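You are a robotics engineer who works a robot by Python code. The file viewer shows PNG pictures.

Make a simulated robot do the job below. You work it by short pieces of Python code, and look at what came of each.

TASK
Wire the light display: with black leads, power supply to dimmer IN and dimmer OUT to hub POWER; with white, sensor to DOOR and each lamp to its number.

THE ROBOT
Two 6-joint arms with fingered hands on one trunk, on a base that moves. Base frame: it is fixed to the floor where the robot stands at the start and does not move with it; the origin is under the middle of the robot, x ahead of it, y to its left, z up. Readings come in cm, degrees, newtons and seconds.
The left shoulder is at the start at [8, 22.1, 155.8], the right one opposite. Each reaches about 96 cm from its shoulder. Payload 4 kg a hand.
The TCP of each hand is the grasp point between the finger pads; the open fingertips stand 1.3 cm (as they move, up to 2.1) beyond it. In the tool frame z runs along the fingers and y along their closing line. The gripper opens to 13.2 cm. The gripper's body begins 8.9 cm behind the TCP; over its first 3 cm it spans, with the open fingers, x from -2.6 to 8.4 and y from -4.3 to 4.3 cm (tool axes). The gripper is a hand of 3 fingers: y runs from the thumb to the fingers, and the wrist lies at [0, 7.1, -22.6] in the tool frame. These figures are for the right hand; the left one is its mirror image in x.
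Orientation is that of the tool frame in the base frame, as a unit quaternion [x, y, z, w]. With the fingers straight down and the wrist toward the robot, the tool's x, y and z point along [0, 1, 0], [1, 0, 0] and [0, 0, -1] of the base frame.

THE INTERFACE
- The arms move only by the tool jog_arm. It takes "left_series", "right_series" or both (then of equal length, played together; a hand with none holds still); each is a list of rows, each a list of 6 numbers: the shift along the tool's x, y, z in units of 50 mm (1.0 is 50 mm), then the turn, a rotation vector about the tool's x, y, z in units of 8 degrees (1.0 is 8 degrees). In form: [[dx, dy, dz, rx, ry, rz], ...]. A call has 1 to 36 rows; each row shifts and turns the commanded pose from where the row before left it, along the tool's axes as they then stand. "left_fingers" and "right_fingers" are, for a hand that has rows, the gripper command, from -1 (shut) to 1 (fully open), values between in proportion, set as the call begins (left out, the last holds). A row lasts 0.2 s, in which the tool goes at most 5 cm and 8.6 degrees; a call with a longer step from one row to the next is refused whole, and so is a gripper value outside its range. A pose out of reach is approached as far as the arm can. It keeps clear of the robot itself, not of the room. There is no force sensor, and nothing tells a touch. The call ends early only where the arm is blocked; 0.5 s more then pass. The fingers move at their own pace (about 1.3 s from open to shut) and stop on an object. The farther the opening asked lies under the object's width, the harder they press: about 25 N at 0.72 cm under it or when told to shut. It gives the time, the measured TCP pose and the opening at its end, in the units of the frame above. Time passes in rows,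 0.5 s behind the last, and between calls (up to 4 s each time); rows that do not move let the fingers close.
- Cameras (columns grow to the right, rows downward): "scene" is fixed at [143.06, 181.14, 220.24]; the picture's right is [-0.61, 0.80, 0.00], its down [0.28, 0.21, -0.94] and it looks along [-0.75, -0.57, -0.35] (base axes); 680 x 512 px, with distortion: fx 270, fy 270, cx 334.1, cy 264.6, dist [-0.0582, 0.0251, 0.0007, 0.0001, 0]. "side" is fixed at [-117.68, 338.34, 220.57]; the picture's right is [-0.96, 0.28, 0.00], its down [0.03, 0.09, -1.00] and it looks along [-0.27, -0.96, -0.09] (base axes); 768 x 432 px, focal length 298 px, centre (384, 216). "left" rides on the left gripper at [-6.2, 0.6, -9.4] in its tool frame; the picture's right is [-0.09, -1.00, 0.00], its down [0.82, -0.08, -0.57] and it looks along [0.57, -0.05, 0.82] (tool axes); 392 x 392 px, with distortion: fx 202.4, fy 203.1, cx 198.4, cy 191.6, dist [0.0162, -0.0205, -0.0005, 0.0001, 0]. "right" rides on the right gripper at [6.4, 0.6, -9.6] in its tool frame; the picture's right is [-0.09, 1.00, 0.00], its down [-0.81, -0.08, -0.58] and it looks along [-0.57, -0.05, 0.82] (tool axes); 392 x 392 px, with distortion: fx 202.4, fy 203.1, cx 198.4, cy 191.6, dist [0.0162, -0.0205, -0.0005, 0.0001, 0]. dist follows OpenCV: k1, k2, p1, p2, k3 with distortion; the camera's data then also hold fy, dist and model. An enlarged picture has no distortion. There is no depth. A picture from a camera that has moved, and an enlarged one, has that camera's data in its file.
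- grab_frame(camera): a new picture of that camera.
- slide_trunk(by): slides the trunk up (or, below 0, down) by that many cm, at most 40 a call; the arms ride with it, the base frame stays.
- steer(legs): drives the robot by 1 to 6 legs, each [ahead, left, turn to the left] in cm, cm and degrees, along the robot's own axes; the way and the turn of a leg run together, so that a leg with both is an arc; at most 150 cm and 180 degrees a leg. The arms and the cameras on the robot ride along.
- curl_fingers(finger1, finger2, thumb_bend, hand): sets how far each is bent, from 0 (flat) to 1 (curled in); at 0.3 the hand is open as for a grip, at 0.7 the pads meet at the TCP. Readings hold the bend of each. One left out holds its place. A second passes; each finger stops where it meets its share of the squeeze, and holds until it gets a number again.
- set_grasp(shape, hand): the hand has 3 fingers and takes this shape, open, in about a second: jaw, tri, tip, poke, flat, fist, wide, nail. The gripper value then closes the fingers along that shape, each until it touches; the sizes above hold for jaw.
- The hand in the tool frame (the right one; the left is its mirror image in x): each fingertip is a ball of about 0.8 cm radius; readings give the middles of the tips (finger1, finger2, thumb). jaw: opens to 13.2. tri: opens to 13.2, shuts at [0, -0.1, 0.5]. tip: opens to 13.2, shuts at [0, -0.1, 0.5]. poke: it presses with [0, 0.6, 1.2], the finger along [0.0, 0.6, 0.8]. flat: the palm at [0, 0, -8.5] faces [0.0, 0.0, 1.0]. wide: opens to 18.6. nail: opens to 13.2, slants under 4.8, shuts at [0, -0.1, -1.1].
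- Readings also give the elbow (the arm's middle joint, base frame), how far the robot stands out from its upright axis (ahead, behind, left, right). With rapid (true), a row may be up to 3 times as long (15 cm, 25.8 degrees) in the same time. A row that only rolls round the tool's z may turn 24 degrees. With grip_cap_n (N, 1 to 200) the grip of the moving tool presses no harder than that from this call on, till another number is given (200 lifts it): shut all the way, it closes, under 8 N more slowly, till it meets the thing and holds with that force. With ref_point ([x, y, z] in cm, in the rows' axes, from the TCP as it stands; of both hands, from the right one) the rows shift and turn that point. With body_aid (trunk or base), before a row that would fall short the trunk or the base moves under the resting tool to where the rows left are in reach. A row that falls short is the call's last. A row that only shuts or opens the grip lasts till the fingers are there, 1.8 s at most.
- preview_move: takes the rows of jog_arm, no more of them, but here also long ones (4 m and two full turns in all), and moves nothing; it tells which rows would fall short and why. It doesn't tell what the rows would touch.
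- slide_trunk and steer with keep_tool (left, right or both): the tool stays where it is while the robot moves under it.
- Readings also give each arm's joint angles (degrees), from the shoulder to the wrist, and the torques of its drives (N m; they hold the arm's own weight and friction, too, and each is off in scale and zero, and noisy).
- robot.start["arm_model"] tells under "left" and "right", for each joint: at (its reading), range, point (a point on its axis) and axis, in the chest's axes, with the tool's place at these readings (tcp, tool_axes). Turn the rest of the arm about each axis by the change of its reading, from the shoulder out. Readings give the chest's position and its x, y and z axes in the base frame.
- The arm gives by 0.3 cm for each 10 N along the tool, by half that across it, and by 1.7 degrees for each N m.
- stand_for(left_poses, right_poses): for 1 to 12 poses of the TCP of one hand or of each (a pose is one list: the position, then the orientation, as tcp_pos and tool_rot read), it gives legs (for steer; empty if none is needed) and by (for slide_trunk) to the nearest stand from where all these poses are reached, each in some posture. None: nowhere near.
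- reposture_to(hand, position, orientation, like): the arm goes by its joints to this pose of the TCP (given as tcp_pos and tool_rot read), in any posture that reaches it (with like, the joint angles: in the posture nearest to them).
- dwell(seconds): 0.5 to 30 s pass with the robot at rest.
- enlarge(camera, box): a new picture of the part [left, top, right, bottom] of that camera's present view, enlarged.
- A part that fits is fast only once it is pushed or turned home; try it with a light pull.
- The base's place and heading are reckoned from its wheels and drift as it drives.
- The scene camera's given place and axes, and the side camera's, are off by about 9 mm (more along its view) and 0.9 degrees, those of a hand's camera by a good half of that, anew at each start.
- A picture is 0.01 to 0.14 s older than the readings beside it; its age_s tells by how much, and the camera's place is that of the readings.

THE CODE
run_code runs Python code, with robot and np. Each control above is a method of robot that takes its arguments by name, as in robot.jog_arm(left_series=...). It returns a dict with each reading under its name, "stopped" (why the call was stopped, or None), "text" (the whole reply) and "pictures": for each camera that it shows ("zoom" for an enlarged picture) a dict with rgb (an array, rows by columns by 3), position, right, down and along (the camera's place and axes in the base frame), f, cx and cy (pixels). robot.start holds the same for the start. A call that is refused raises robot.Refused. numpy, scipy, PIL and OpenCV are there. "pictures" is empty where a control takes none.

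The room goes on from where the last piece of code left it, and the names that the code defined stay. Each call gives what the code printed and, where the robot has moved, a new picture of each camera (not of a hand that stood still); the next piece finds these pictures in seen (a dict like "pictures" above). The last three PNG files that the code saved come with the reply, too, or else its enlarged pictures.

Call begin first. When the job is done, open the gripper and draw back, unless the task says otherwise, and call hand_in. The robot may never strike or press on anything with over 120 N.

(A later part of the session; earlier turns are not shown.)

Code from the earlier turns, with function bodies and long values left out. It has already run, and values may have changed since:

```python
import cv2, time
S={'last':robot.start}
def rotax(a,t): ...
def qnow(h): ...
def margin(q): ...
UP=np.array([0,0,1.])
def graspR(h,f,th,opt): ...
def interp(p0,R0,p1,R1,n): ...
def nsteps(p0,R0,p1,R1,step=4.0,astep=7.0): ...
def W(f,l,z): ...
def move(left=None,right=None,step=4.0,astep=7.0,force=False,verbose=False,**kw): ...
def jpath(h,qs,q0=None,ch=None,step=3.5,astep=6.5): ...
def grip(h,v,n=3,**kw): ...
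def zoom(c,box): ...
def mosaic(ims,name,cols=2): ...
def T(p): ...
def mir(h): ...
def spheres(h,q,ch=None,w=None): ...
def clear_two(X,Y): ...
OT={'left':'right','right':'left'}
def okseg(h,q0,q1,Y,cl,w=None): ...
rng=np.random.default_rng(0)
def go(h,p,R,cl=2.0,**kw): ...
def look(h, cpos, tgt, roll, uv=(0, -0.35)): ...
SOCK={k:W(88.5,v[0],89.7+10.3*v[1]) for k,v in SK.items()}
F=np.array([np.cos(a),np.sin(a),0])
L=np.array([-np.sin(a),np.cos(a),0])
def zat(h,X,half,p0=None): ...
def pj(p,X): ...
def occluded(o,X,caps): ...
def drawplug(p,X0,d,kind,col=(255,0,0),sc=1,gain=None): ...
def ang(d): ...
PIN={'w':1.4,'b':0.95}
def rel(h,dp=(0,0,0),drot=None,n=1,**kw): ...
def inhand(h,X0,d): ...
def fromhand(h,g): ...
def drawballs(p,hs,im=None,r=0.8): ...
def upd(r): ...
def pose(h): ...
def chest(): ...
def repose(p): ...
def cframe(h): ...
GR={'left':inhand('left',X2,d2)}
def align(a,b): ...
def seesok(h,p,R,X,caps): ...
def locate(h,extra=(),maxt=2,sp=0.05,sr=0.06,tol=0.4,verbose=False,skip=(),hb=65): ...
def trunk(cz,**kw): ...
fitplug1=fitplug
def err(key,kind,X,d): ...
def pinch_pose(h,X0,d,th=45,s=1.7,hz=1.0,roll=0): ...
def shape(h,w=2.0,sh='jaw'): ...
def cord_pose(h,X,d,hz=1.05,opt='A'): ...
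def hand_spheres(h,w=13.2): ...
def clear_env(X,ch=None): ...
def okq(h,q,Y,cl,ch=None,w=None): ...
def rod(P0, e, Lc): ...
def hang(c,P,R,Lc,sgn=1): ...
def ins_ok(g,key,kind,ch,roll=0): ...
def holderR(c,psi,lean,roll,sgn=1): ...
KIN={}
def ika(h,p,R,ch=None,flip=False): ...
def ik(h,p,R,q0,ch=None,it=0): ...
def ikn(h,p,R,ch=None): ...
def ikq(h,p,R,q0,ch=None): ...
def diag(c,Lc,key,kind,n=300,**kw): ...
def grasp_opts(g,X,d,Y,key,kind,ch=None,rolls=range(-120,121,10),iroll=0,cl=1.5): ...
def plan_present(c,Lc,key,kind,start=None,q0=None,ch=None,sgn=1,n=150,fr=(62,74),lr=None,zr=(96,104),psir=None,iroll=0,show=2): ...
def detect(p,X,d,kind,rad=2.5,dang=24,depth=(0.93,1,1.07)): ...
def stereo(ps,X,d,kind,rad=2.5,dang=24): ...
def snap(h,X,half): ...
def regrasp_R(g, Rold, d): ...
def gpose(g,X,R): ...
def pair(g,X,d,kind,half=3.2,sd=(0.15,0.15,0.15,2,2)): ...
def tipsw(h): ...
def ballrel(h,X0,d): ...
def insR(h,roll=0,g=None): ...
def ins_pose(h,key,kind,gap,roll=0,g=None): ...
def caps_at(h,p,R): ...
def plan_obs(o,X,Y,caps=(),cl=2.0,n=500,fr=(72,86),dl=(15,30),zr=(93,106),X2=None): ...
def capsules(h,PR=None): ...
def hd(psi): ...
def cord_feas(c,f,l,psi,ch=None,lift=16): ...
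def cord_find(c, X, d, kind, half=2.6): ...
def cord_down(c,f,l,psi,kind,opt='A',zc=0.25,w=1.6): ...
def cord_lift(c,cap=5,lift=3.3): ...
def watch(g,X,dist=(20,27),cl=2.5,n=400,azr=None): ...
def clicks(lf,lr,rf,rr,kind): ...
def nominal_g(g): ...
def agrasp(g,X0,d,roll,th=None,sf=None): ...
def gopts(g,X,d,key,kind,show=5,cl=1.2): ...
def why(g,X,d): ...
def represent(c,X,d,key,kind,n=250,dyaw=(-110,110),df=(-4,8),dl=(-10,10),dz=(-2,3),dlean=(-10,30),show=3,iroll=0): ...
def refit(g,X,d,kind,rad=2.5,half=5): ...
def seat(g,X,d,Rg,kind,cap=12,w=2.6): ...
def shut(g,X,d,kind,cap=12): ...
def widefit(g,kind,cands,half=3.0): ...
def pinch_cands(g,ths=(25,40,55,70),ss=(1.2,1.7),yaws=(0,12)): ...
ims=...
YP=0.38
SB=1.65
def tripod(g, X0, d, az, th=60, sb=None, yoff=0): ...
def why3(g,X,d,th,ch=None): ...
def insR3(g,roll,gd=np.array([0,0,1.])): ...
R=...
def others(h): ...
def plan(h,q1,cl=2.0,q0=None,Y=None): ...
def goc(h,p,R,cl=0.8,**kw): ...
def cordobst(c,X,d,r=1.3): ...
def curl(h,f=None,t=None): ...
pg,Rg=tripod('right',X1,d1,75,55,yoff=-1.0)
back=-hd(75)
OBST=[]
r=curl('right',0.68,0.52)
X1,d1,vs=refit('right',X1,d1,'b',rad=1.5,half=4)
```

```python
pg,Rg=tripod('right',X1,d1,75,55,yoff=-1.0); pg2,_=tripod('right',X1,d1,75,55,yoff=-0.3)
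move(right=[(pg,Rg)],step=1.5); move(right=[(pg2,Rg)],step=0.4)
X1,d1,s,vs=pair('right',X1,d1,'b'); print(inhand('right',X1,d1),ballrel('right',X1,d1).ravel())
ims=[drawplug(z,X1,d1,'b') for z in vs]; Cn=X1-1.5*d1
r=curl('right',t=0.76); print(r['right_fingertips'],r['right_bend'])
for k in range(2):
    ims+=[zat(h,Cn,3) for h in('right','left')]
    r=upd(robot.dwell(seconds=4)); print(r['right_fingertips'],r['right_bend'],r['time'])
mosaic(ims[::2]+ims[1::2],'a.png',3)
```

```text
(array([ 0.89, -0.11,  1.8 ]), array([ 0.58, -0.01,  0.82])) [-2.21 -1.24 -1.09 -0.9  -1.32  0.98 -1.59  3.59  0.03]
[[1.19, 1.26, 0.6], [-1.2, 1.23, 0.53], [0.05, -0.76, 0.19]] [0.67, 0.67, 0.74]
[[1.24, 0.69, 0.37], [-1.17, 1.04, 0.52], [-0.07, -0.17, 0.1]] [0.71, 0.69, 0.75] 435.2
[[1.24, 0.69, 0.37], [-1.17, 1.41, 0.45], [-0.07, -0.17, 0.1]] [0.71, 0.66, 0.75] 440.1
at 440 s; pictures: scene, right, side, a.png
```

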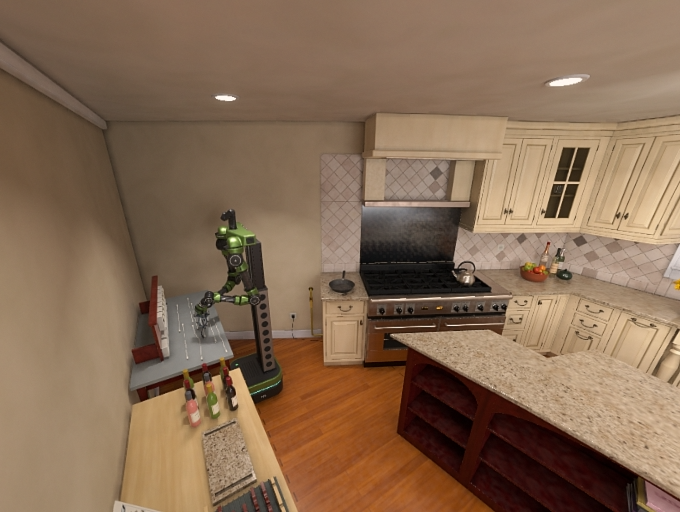

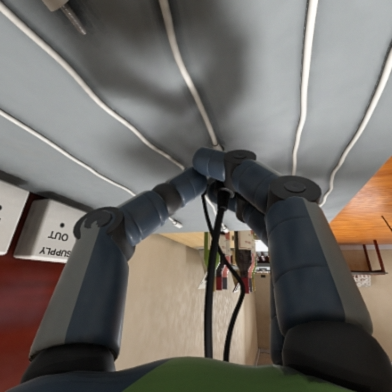

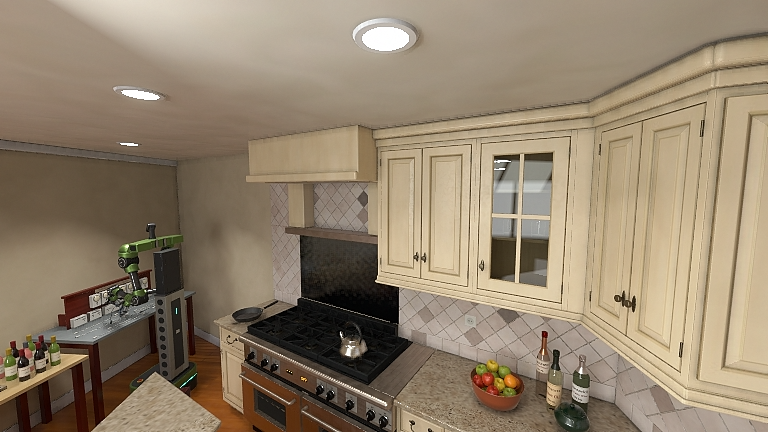

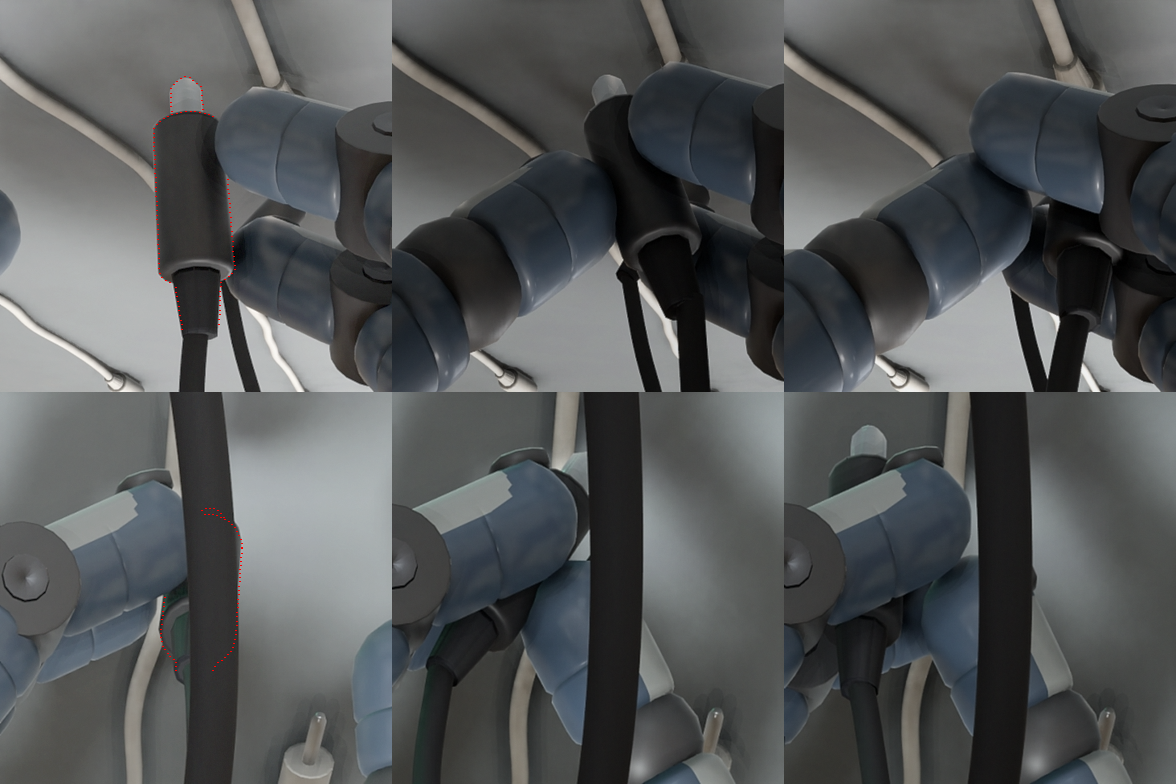

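```python
cands=[]
for yy in (0.9,1.4,1.9):
    for th in (65,80,95):
        for py in (-0.25,0,0.25):
            dd=np.array([np.cos(np.radians(th)),py,np.sin(np.radians(th))]); dd/=np.linalg.norm(dd); cands.append((np.array([0,yy,0.3])+1.6*dd,dd))
X1,d1,ims=widefit('right','b',cands,half=3.5)
r=upd(robot.dwell(seconds=8)); print(r['right_fingertips'],r['right_bend'],r['time'])
X1,d1,ims2=widefit('right','b',[GR['right']],half=3.5)
mosaic(ims+ims2,'a.png')
```

```text
held [0.16 2.04 1.41] [0.29 0.18 0.94] 0.63 [np.float64(0.63), np.float64(0.63), np.float64(0.63), np.float64(0.63), np.float64(0.6)] [-1.41 -0.15 -1.04 -0.9   1.72  0.57 -1.69  1.77 -0.81]
[[1.24, 0.69, 0.37], [-1.17, 1.41, 0.45], [-0.07, -0.17, 0.1]] [0.71, 0.66, 0.75] 448.3
held [-0.16  1.78  1.27] [0.12 0.26 0.96] 0.51 [np.float64(0.51)] [-1.   -0.77 -0.5  -0.98  1.73 -0.15 -1.61  0.89 -1.34]
at 450 s; pictures: scene, side, a.png
```

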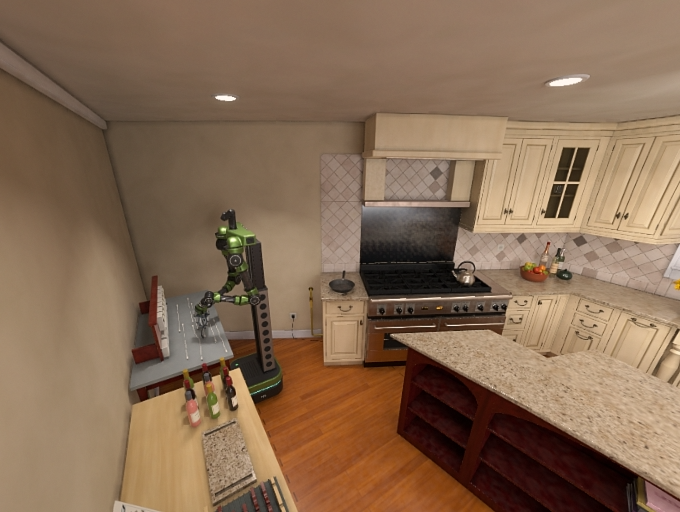

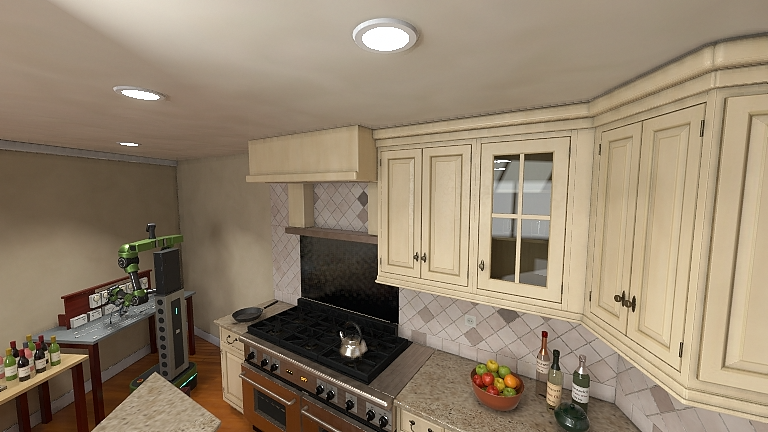

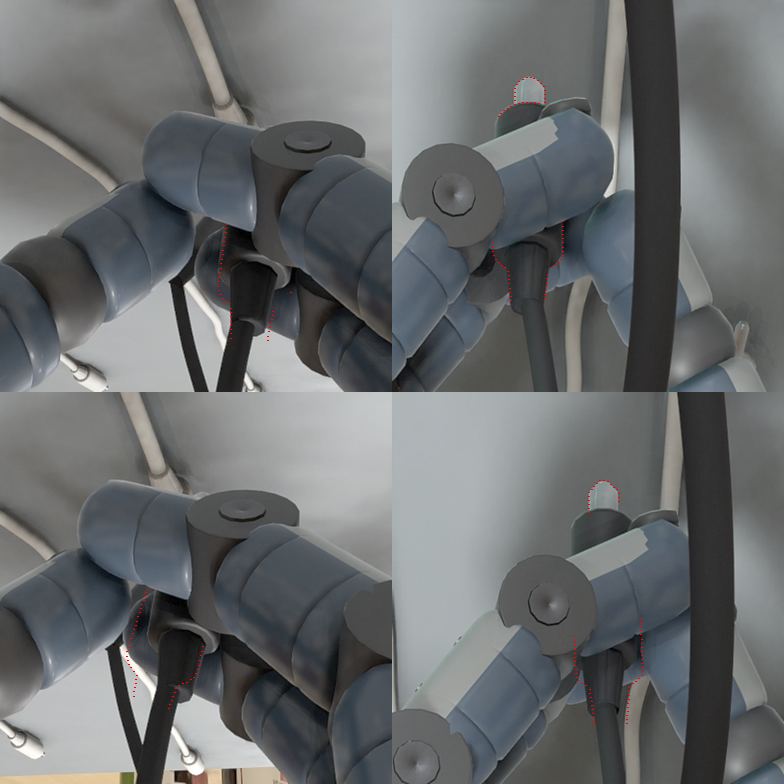

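```python
r=upd(robot.curl_fingers(hand='right',thumb_bend=0.5))
r=upd(robot.curl_fingers(hand='right',finger2=0.42)); print(r['right_fingertips'])
a_=[zat(h,Cn,4) for h in('right','left')]
r=upd(robot.curl_fingers(hand='right',finger1=0.42)); print(r['right_fingertips'])
r=upd(robot.dwell(seconds=1))
b_=[zat(h,Cn,4) for h in('right','left')]
mosaic(a_+b_,'a.png')
```

```text
[[1.14, 0.64, 0.41], [-1.25, 4.03, 0.79], [-0.01, -4.22, 0.43]]
[[1.24, 3.18, 0.85], [-1.21, 5.39, 0.48], [-0.01, -4.22, 0.43]]
at 460 s; pictures: scene, right, side, a.png
```

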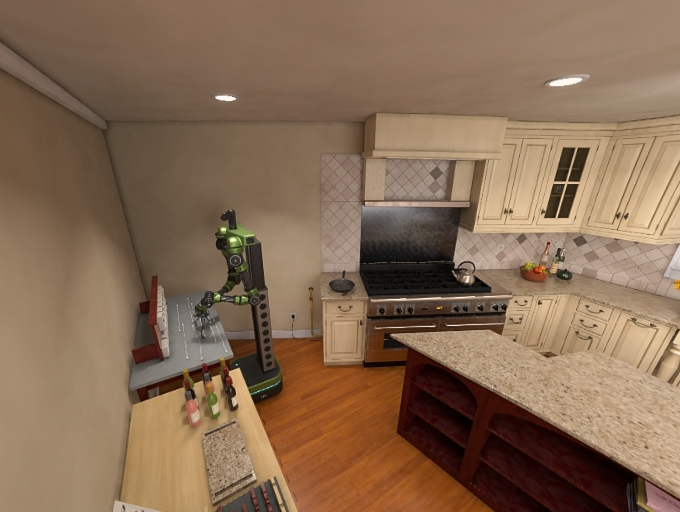

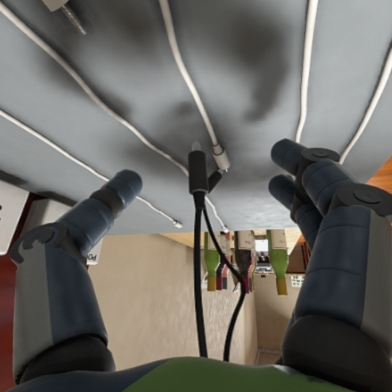

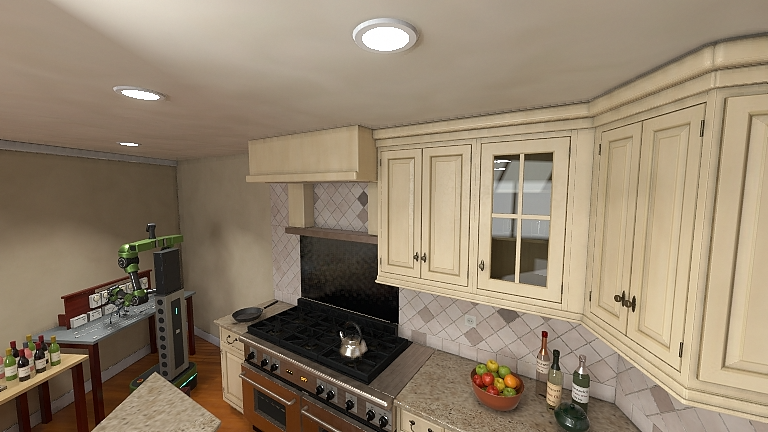

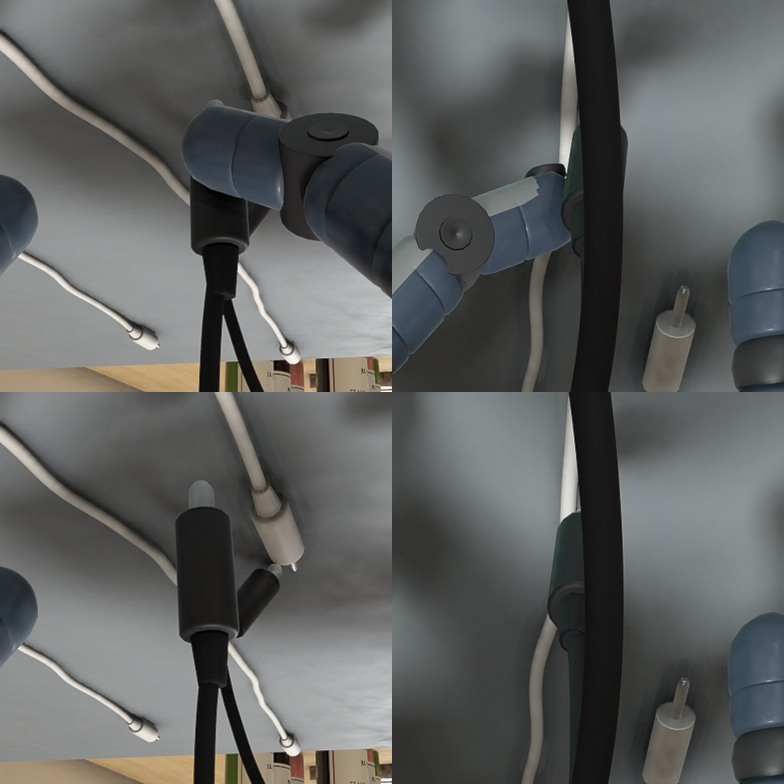

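```python
X1,d1,vs=refit('right',W(63.41,-0.85,89.12),(Cn-(Cn-d1*0))*0+np.array(hd(-52)*0.1-UP)/np.linalg.norm(hd(-52)*0.1-UP),'b',rad=1.2,half=4)
pg,Rg=tripod('right',X1,d1,75,58,sb=1.8,yoff=-1.0); pg2,_=tripod('right',X1,d1,75,58,sb=1.8,yoff=-0.3)
move(right=[(pg,Rg)],step=1.5,grip_cap_n=4)
r=curl('right',0.68,0.6); r=upd(robot.dwell(seconds=1)); print(r['right_fingertips'],r['right_bend'])
move(right=[(pg2,Rg)],step=0.4); Cn=X1-1.5*d1
r=curl('right',t=0.725); print(r['right_fingertips'],r['right_bend'],r['time'])
ims=[]
for k in range(4):
    ims+=[zat(h,Cn,3) for h in('right','left')]
    if k<3: r=upd(robot.dwell(seconds=(2,6,12)[k])); print(r['right_fingertips'],r['right_bend'],r['time'])
mosaic([cv2.resize(np.asarray(z['rgb']).astype(np.uint8),(300,300),interpolation=cv2.INTER_AREA) for z in ims[::2]+ims[1::2]],'a.png',4)
```

```text
stereo det [0.73, 0.46] miss [0.09 0.09] fit [63.43 -0.44 88.82] [-71.23 -81.72] 0.59 vs pred [ 0.02  0.41 -0.3 ]
[[1.25, 3.61, 0.66], [-1.2, 3.54, 0.62], [-0.05, -2.58, 0.39]] [0.53, 0.53, 0.6]
[[1.15, 1.46, 0.56], [-1.22, 1.8, 0.6], [0.01, -1.47, 0.46]] [0.65, 0.63, 0.67] 465.5
[[1.24, 1.34, 0.57], [-1.16, 1.15, 0.58], [0.08, -1.04, 0.43]] [0.67, 0.68, 0.69] 468.0
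[[1.24, 1.34, 0.57], [-1.16, 1.15, 0.58], [0.08, -1.04, 0.43]] [0.67, 0.68, 0.69] 474.0
[[1.24, 1.34, 0.57], [-1.16, 1.15, 0.58], [0.08, -1.04, 0.43]] [0.67, 0.68, 0.69] 486.0
at 486 s; pictures: scene, right, side, a.png
```

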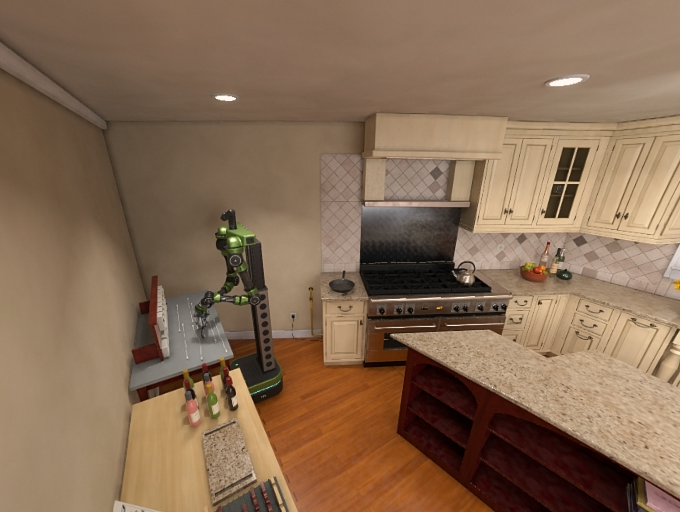

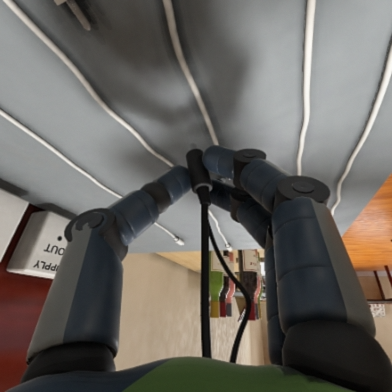

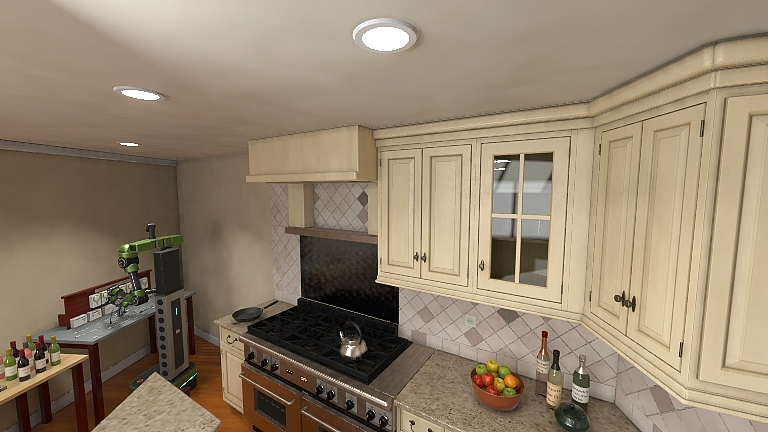

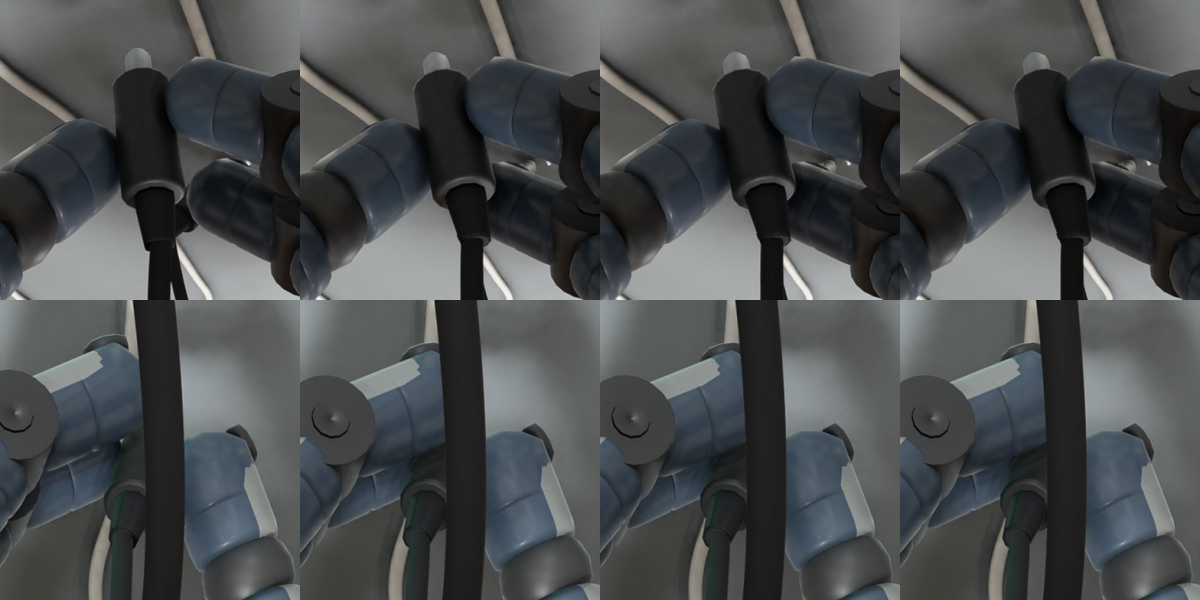

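```python
cands=[]
for th in (55,70):
    for py in (-0.2,0):
        dd=np.array([np.cos(np.radians(th)),py,np.sin(np.radians(th))]); dd/=np.linalg.norm(dd); cands.append((np.array([0,0.25,0.47])+1.8*dd,dd))
X1,d1,ims=widefit('right','b',cands,half=3.0)
P,R=pose('left'); tl=P+R@np.array([0,0,-1.1])
r=grip('left',-0.4,n=3,grip_cap_n=20)
ims.append(zat('left',tl,5)); print(S['last']['right_fingertips'])
ims.append(zoom('scene',[185,305,225,345])['rgb'][:392,:392])
mosaic(ims,'a.png')
```

```text
held [1.01 0.01 1.69] [ 0.4  -0.14  0.9 ] 0.56 [np.float64(0.56), np.float64(0.55), np.float64(0.55), np.float64(0.55)] [-2.04 -0.35 -1.72 -1.11 -1.33  0.27 -1.36  1.3   0.06]
[[1.24, 1.34, 0.57], [-1.16, 1.15, 0.58], [0.08, -1.04, 0.43]]
at 488 s; pictures: scene, left, side, a.png
```

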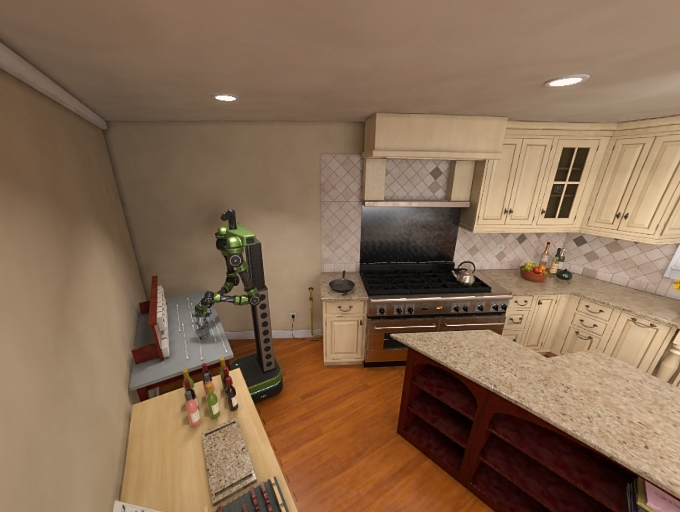

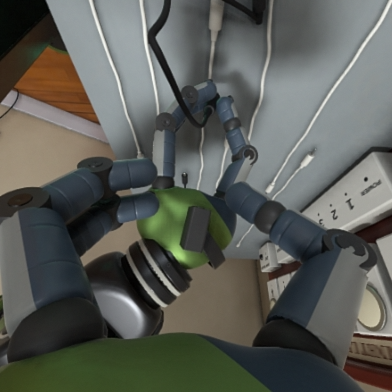

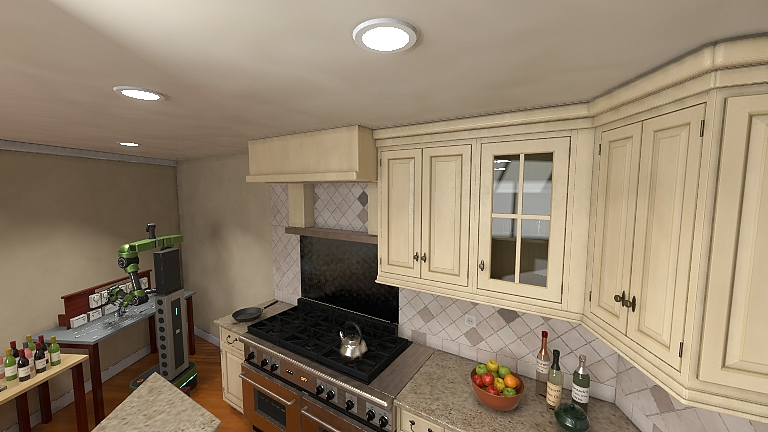

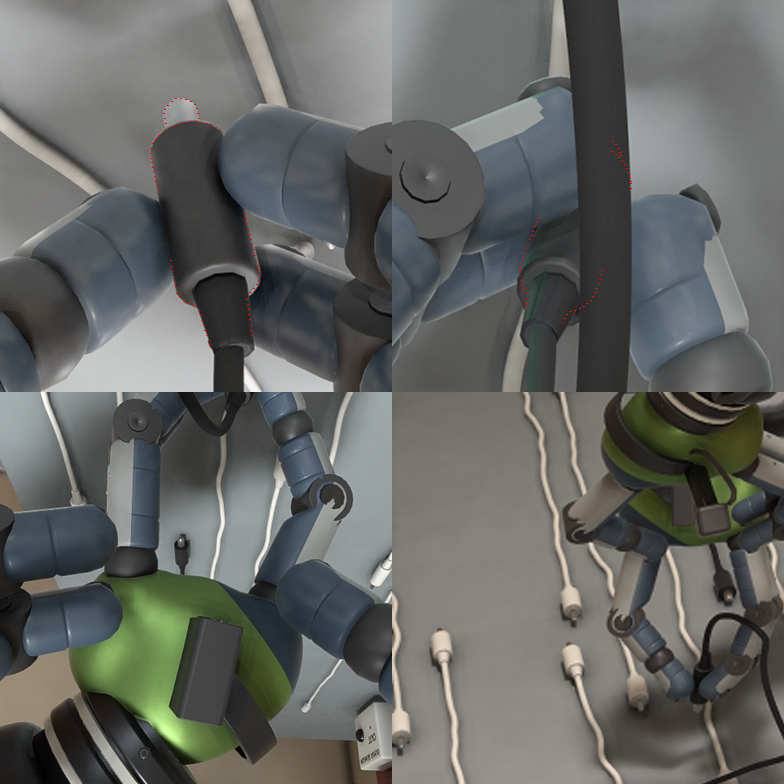

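```python
def insR(h,roll=0,g=None):
    g=g or GR[h]; R0=rotax(F,np.radians(-roll*mir(h)[0]))@graspR(h,F,70,'B'); return align(R0@g[1],F)@R0
for cz in (152,145,138):
    ch=(np.r_[chest()[0][:2],cz],chest()[1])
    for ro in (-20,0,20):
        p,R=ins_pose('right','IN','b',-0.9,ro); q=ikn('right',p,R,ch); q2=ikn('right',*ins_pose('right','IN','b',6,ro),ch)
        print(cz,ro,T(p+R@KIN['right']['wt']),None if q is None else (np.round(q),clear_env(spheres('right',q,ch,0.5),ch).round(1)),None if q2 is None else np.round(q2))
print(qnow('right'))
```

```text
152 -20 [65.89 -4.11 96.69] (array([-36.,  18.,  41., 174., -25., -52.]), np.float64(0.2)) [ -42.    7.   57. -170.  -20.  -67.]
152 0 [65.89 -1.27 98.51] (array([ -39.,   19.,   43., -158.,  -10.,  -94.]), np.float64(0.2)) [ -46.    8.   59. -115.  -11. -135.]
152 20 [65.89  2.02 99.24] (array([ -42.,   23.,   38.,  -88.,  -13., -178.]), np.float64(0.2)) [-49.  12.  55. -69. -20. 166.]
145 -20 [65.89 -4.11 96.69] (array([-36.,  10.,  66., 161.,  -8., -40.]), np.float64(0.2)) [ -42.    1.   77. -149.   -7.  -88.]
145 0 [65.89 -1.27 98.51] (array([-39.,  12.,  66., -29.,  -8., 136.]), np.float64(0.2)) [-46.   3.  77. -47. -13. 155.]
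145 20 [65.89  2.02 99.24] (array([-42.,  15.,  63., -37., -22., 129.]), np.float64(0.2)) [-49.   7.  74. -42. -28. 136.]
138 -20 [65.89 -4.11 96.69] (array([-36.,   7.,  81.,  28.,  -6.,  94.]), np.float64(0.2)) [-42.  -1.  91. -28.  -7. 151.]
138 0 [65.89 -1.27 98.51] (array([-39.,  10.,  81., -11., -20., 117.]), np.float64(0.2)) [-45.   1.  91. -25. -23. 132.]
138 20 [65.89  2.02 99.24] (array([-42.,  13.,  78., -24., -33., 115.]), np.float64(0.2)) [-49.   5.  88. -31. -38. 123.]
[-46.3 -12.  102.4 -34.8 -51.5 -98.9]
at 488 s; pictures: none, as the robot has not moved
```

```python
rel('left',12*L+3*UP+4*F,n=5); shape('left',13.2)
rel('right',5*UP,n=4)
trunk(137,keep_tool='both'); print(S['last']['right_fingertips'],qnow('left'),qnow('right'))
def set_obs(h,key,kind,roll=0,**kw):
    qs=[ikn(h,*ins_pose(h,key,kind,gp,roll)) for gp in (-PIN[kind],6)]; Y=np.vstack([spheres(h,q) for q in qs]+[spheres(h,qnow(h))]); o=OT[h]
    c=plan_obs(o,SOCK[key]-1.0*F,Y,caps_at(h,*ins_pose(h,key,kind,0.3,roll)),**kw); print('obs',len(c),[x[4] for x in c[:2]])
    for x in c[:6]:
        try: return go(o,x[1],x[2],1.0)
        except RuntimeError as e: print(e)
    raise RuntimeError('no observer')
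def plan_obs(o,X,Y,caps=(),cl=2.0,n=1500,fr=(70,87),dl=(14,32),zr=(92,112)):
    t=T(X); sg=1 if o=='left' else -1; out=[]; q0=qnow(o)
    for k in range(n):
        cp=W(rng.uniform(*fr),t[1]+sg*rng.uniform(*dl),max(rng.uniform(*zr),t[2]+rng.uniform(-2,4)))
        if occluded(cp,np.array([X+0.5*F,X-0.5*F]),list(caps)).any(): continue
        roll=rng.uniform(-180,180); uv=(rng.uniform(-0.3,0.3),rng.uniform(-0.6,0.2))
        p,R=look(o,cp,X,roll,uv); q=ikn(o,p,R)
        if q is None or margin(q)<5 or q[4]>-15 or not okq(o,q,Y,cl,None,13.2): continue
        if not seesok(o,p,R,np.array([X,X+0.8*F,X-1.5*F]),[]): continue
        v=X-cp; D=np.linalg.norm(v); out.append((abs(v@F/D-0.25)*30+abs(v[2])/D*20+D*0.4+np.abs(q-q0).max()*0.05,p,R,q,T(cp)))
    return sorted(out,key=lambda x:x[0])
set_obs('right','IN','b',10)
pi,Ri=ins_pose('right','IN','b',6,10); q1=ikn('right',pi+2*UP,Ri); qs=plan('right',q1,1.5); w=jpath('right',qs); print(qs); print(T(np.array([a_[0] for a_ in w[::4]]))); print(np.array([ang(a_[1]@GR['right'][1]) for a_ in w[::4]]))
mosaic([zoom('scene',[165,305,225,365])],'a.png',1)
```

```text
[[1.24, 1.34, 0.57], [-1.16, 1.15, 0.58], [0.08, -1.04, 0.43]] [   0.1   -9.7  145.7   18.   -93.2 -163.9] [ -46.2   -7.2  128.7  -26.7  -78.5 -116.3]
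obs 199 [array([75.46, 29.73, 99.02]), array([ 81.56,  33.65, 103.3 ])]
[array([-47.33,   3.23,  91.81, -26.75, -32.34, 126.1 ])]
[[ 63.76   0.95  96.3 ]
 [ 66.47   5.38  97.75]
 [ 69.53   8.32  99.94]
 [ 72.65   9.52 102.21]
 [ 75.56   9.1  103.84]
 [ 78.02   7.47 104.23]
 [ 79.86   5.3  103.02]
 [ 80.91   3.35 100.18]
 [ 81.1    2.31  96.06]
 [ 80.4    2.69  91.27]]
[[  9.41 -77.81]
 [ 56.34 -67.03]
 [ 64.38 -50.14]
 [ 63.14 -32.81]
 [ 57.93 -16.55]
 [ 49.5   -2.66]
 [ 37.88   7.23]
 [ 24.01  11.32]
 [ 10.42   8.68]
 [  0.    -0.  ]]
at 505 s; pictures: scene, right, left, side, a.png
```

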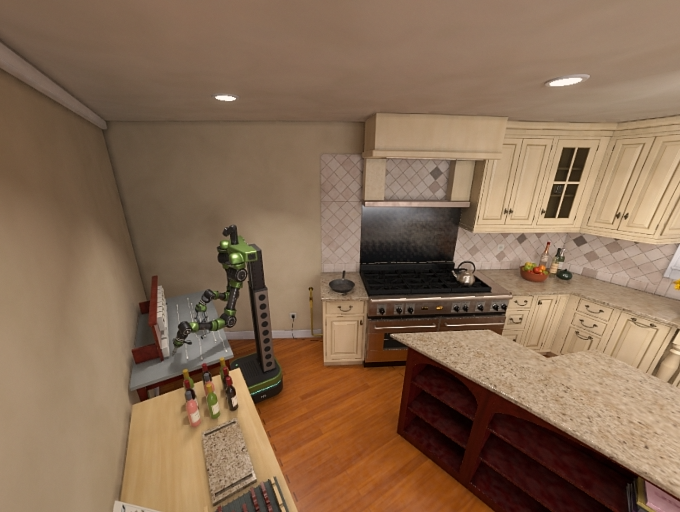

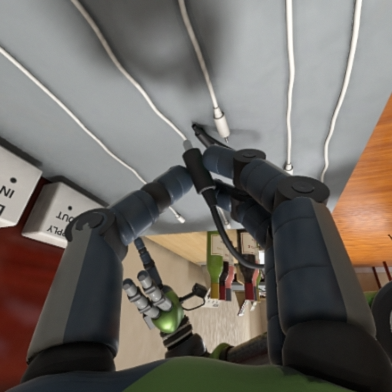

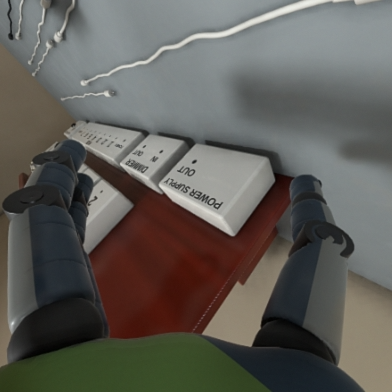

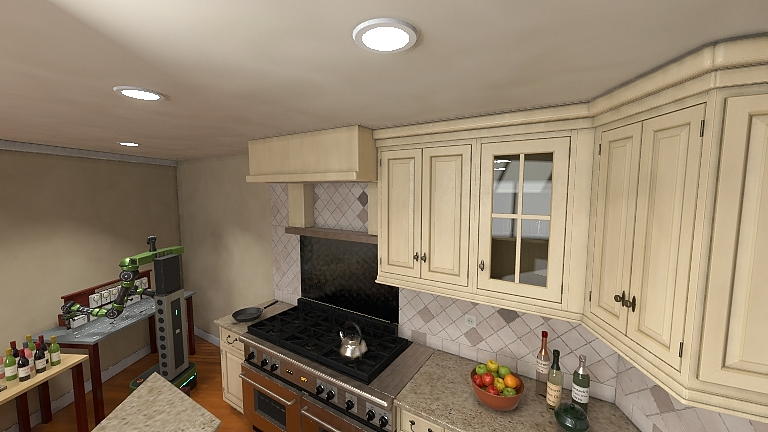

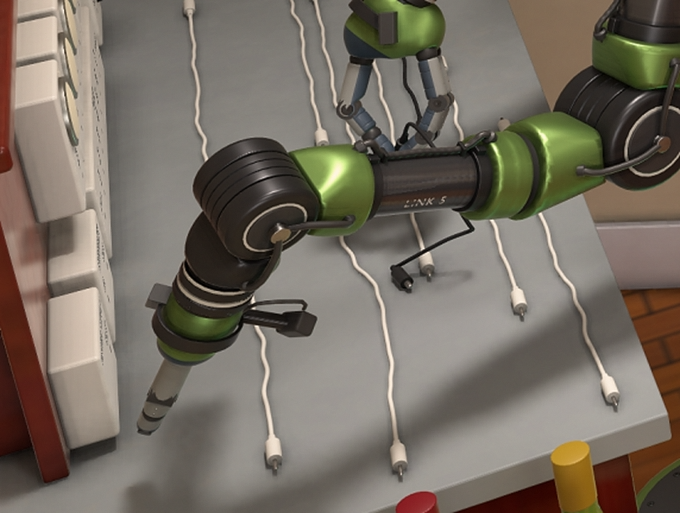

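```python
w[-1]=(pi+2*UP,Ri); r=move(right=w); print(r['right_fingertips'])
def tri_cands(h):
    out=[]
    for th in (55,70,85):
        for py in (-0.45,-0.25,0):
            dd=np.array([np.cos(np.radians(th))*mir(h)[0],py,np.sin(np.radians(th))]); dd/=np.linalg.norm(dd); out.append((np.array([0,0.25,0.47])+1.6*dd,dd))
    return out
X1,d1,ims=widefit('right','b',tri_cands('right'),half=3.0); print(T(X1),ang(d1))
mosaic(ims,'a.png')
```

```text
[[1.24, 1.34, 0.57], [-1.16, 1.15, 0.58], [0.08, -1.04, 0.43]]
held [ 1.17 -0.18  1.48] [ 0.52 -0.32  0.79] 0.68 [np.float64(0.68), np.float64(0.68), np.float64(0.68), np.float64(0.68), np.float64(0.68)] [-2.35  0.1  -1.57 -1.18 -1.33 -0.03 -1.12  1.31  0.27]
[82.15  2.57 91.78] [12.38  6.89]
at 515 s; pictures: scene, right, side, a.png
```

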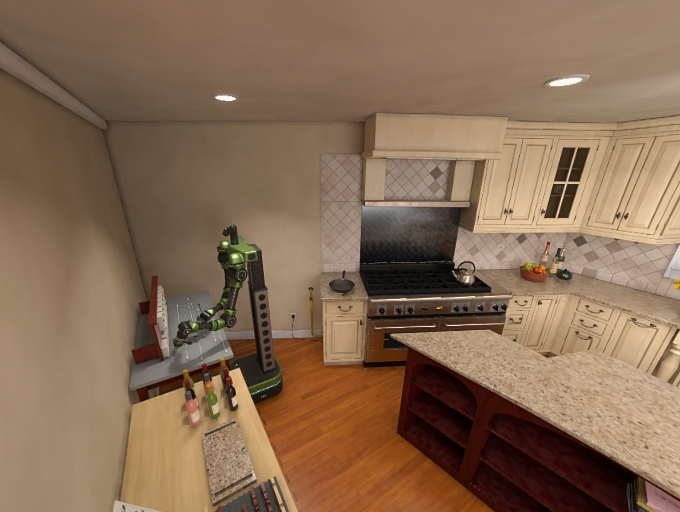

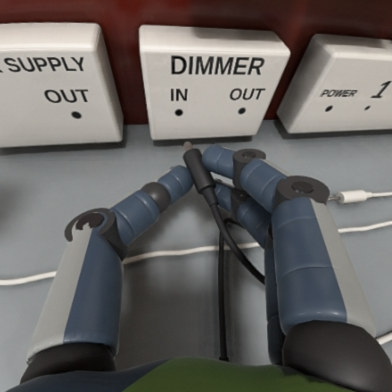

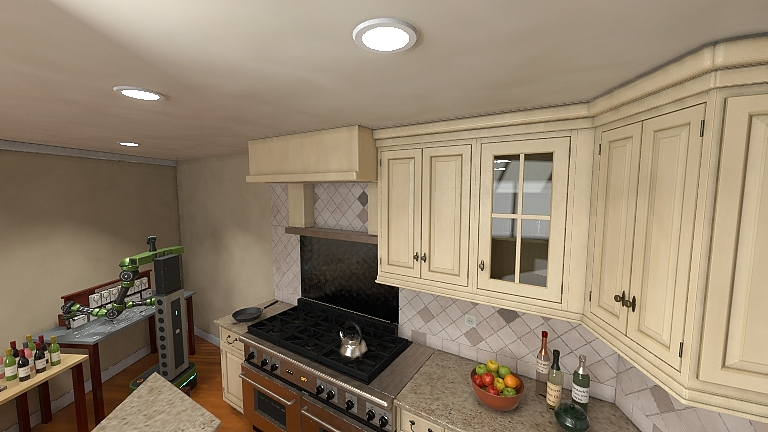

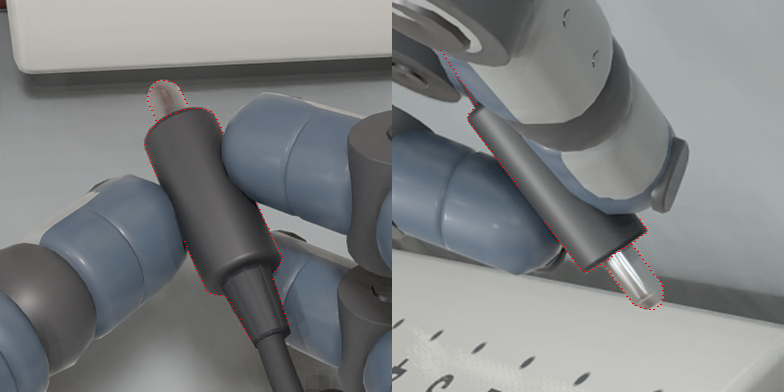

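```python
def meas(h,kind,key,sd=(0.08,0.08,0.08,1.5,1.5),half=2.5,both=True):
    cframe(h); X,d=fromhand(h,GR[h]); hs=[h,OT[h]] if both else [h]
    vs=[zat(k,X-0.5*d,half) for k in hs]; ns=[locate(k,[z],maxt=1) for k,z in zip(hs,vs)]
    for z in vs: repose(z)
    X,d=fromhand(h,GR[h]); pol=-1 if kind=='b' else 0
    X,d,s=max((fitplug1(vs,X,d,kind,sd=np.array(sd)*k,pol=pol,iters=12,N=400) for k in (0.6,1,2)),key=lambda r:r[2])
    g0=GR[h]; GR[h]=inhand(h,X,d); tip,an=err(key,kind,X,d)
    print('tip',tip,'ang',an.round(1),'s %.2f'%s,'lm',ns,'slip',GR[h][0]-g0[0],'t',S['last']['time']); return X,d,vs
def servo(h,X,d,kind,key,gap,rot=True,n=None,gain=1.0):
    P,R=pose(h); tip=X+PIN[kind]*d; dR=align(d,F) if rot else np.eye(3); tgt=SOCK[key]-gap*F
    P1=tgt+dR@(P-tip); return move(**{h:[(P+(P1-P)*gain,dR@R)]},step=1.0,astep=3)
def show(vs,X,d,kind,key):
    out=[]
    for z in vs:
        im=drawplug(z,X,d,kind); u=pj(z,SOCK[key]); cv2.drawMarker(im,(int(round(u[0])),int(round(u[1]))),(0,255,0),cv2.MARKER_CROSS,9,1); out.append(im)
    return out
servo('right',X1,d1,'b','IN',1.5)
X1,d1,vs=meas('right','b','IN')
servo('right',X1,d1,'b','IN',0.5)
X1,d1,vs=meas('right','b','IN')
servo('right',X1,d1,'b','IN',0.2,rot=False)
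X1,d1,vs=meas('right','b','IN'); print(qnow('right'))
mosaic(show(vs,X1,d1,'b','IN'),'a.png')
```

```text
tip [-1.56 -0.08 -0.33] ang [-2.  -6.6] s 0.63 lm [4, 14] slip [-0.13  0.02  0.06] t 516.3
tip [-0.46 -0.1  -0.33] ang [-3.1 -7. ] s 0.60 lm [4, 12] slip [-0.18  0.06  0.1 ] t 520.4
tip [-0.17  0.   -0.03] ang [-3.6 -8.1] s 0.66 lm [3, 12] slip [-0.02  0.01 -0.01] t 522.9
[-45.7  14.3  75.2 -43.4 -32.4 145.6]
at 523 s; pictures: scene, right, side, a.png
```

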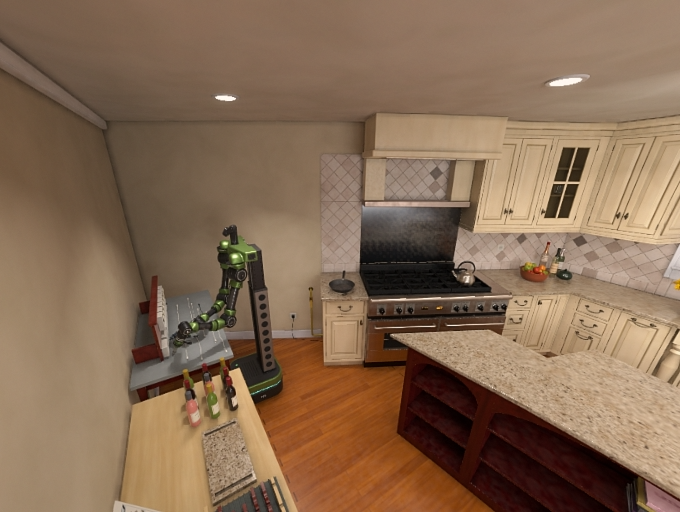

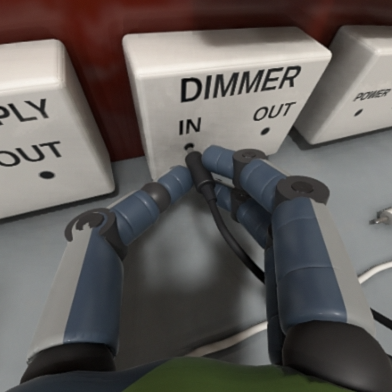

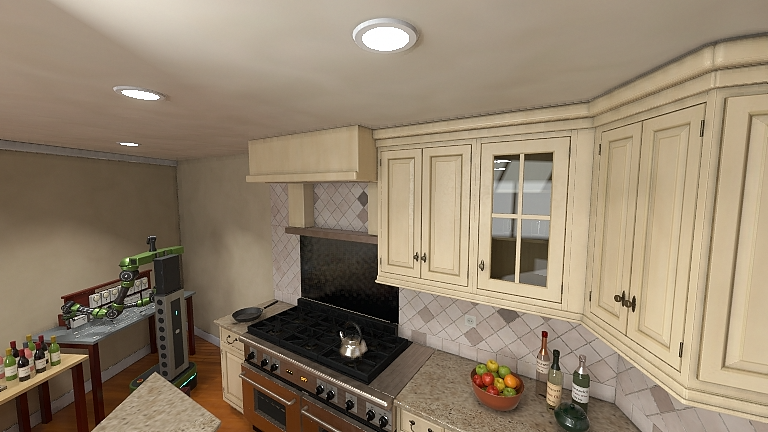

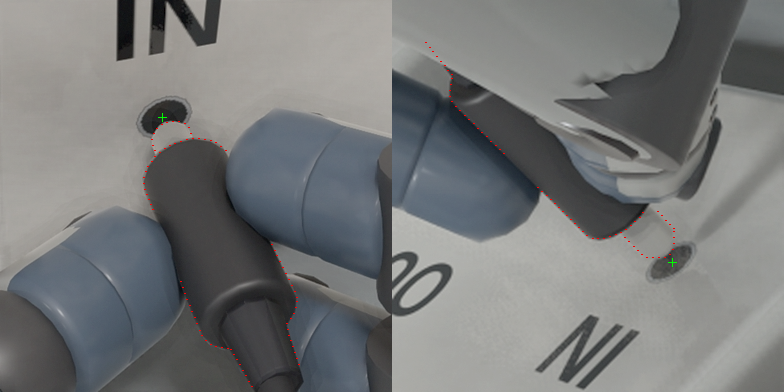

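```python
def pinchpt(h,X,d):
    tw=tipsw(h); k=0 if np.linalg.norm(np.cross(tw[0]-X,d))<np.linalg.norm(np.cross(tw[1]-X,d)) else 1
    s=((X-tw[k])@d+(X-tw[2])@d)/2; return X-s*d,s
Cp,sp_=pinchpt('right',X1,d1); off=T(Cp-SOCK['IN']); print(off,sp_)
r=rel('right',0.42*F,n=2)
X1,d1,vs=meas('right','b','IN'); ims=show(vs,X1,d1,'b','IN')
Cp,sp_=pinchpt('right',X1,d1); off=T(Cp-SOCK['IN']); print(off,sp_,np.array(r['right_joint torques']))
r=rel('right',0.2*F-off[1]*L-off[2]*UP,n=2)
X1,d1,vs=meas('right','b','IN',sd=(0.08,0.08,0.08,2,3)); ims+=show(vs,X1,d1,'b','IN')
Cp,sp_=pinchpt('right',X1,d1); off=T(Cp-SOCK['IN']); print(off,sp_,np.array(r['right_joint torques']),r['right_fingertips'])
mosaic(ims,'a.png')
```

```text
[-2.25  0.13  0.27] 1.1547314502767663
tip [ 0.1  -0.02  0.01] ang [-3.8 -8.6] s 0.68 lm [3, 10] slip [-0.02  0.02 -0.02] t 523.6
[-1.95  0.12  0.31] 1.1245315626921117 [ 2.36 14.28 -0.09  5.99 -0.5   0.71 -0.29]
tip [ 0.26 -0.02  0.  ] ang [ 0.5 -1.1] s 0.64 lm [3, 11] slip [ 0.11 -0.02 -0.15] t 524.6
[-1.7  -0.04  0.04] 1.006281535780601 [ 2.91 13.95  0.04  5.81 -0.68  0.72 -0.2 ] [[1.24, 1.34, 0.57], [-1.16, 1.15, 0.58], [0.08, -1.04, 0.43]]
at 525 s; pictures: scene, right, side, a.png
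```

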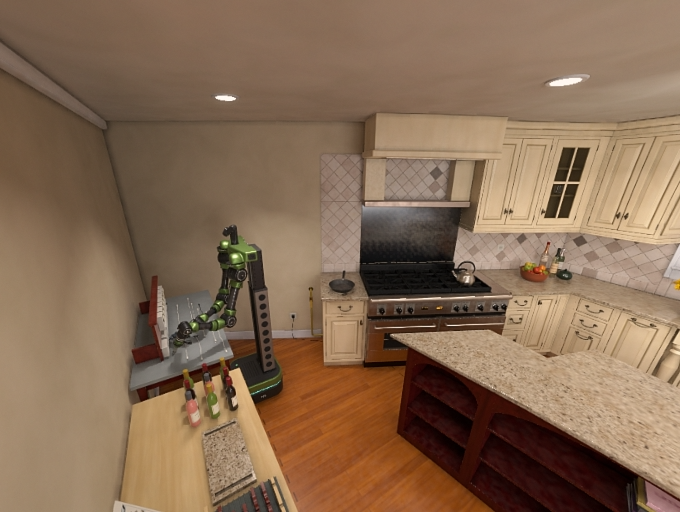

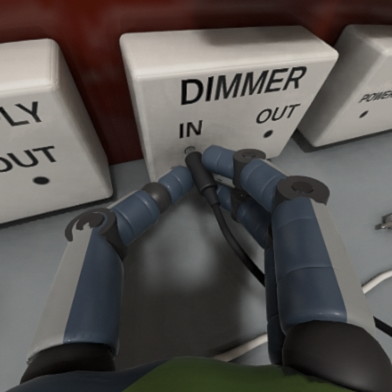

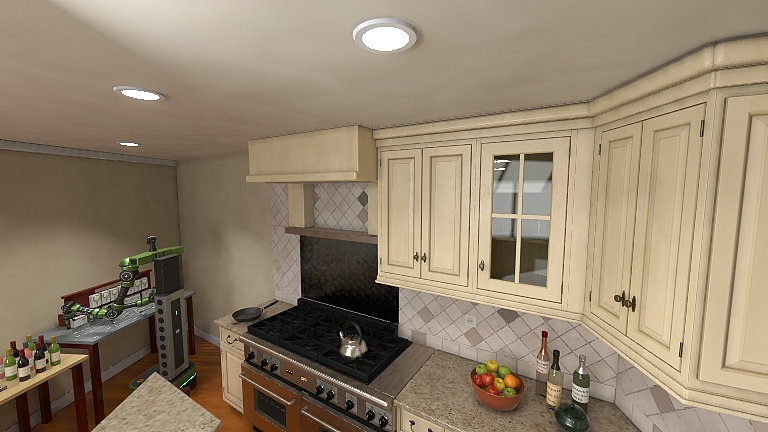

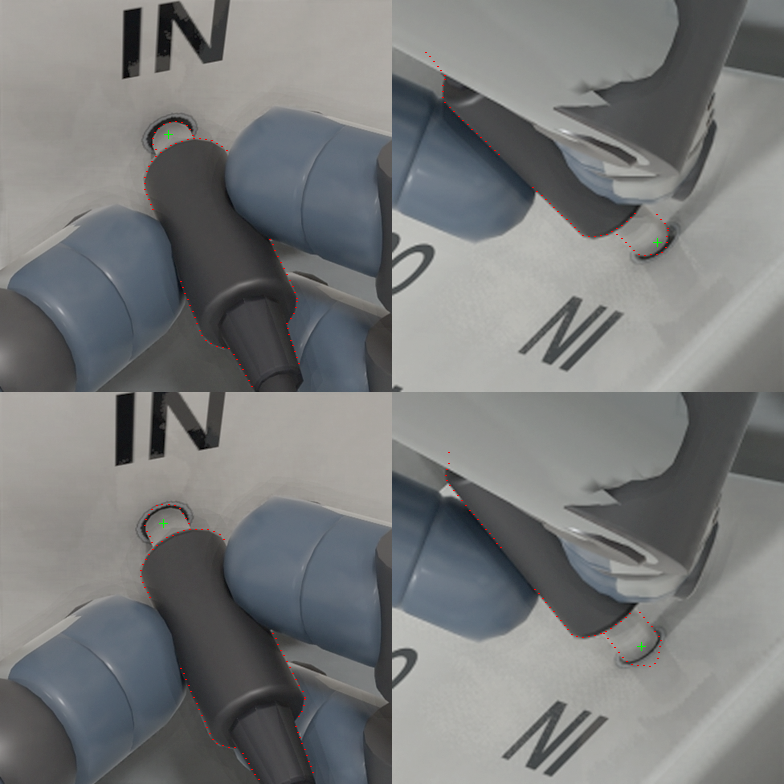

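```python
r=rel('right',0.4*F,n=2)
X1,d1,vs=meas('right','b','IN',sd=(0.15,0.05,0.05,1.5,1.5)); ims=show(vs,X1,d1,'b','IN')
Cp,sp_=pinchpt('right',X1,d1); off=T(Cp-SOCK['IN']); print(off,sp_,np.array(r['right_joint torques']),r['right_fingertips'])
mosaic(ims,'a.png')
```

```text
tip [ 0.28 -0.02 -0.02] ang [ 1.1 -1.8] s 0.61 lm [3, 11] slip [-0.15  0.13 -0.31] t 525.4
[-1.31 -0.06  0.03] 0.6445034757193238 [ 2.75 14.69  0.    5.85 -0.54  0.8  -0.3 ] [[1.12, 1.23, 0.66], [-1.16, 1.15, 0.58], [0.06, -0.91, 0.4]]
at 525 s; pictures: scene, right, side, a.png
```

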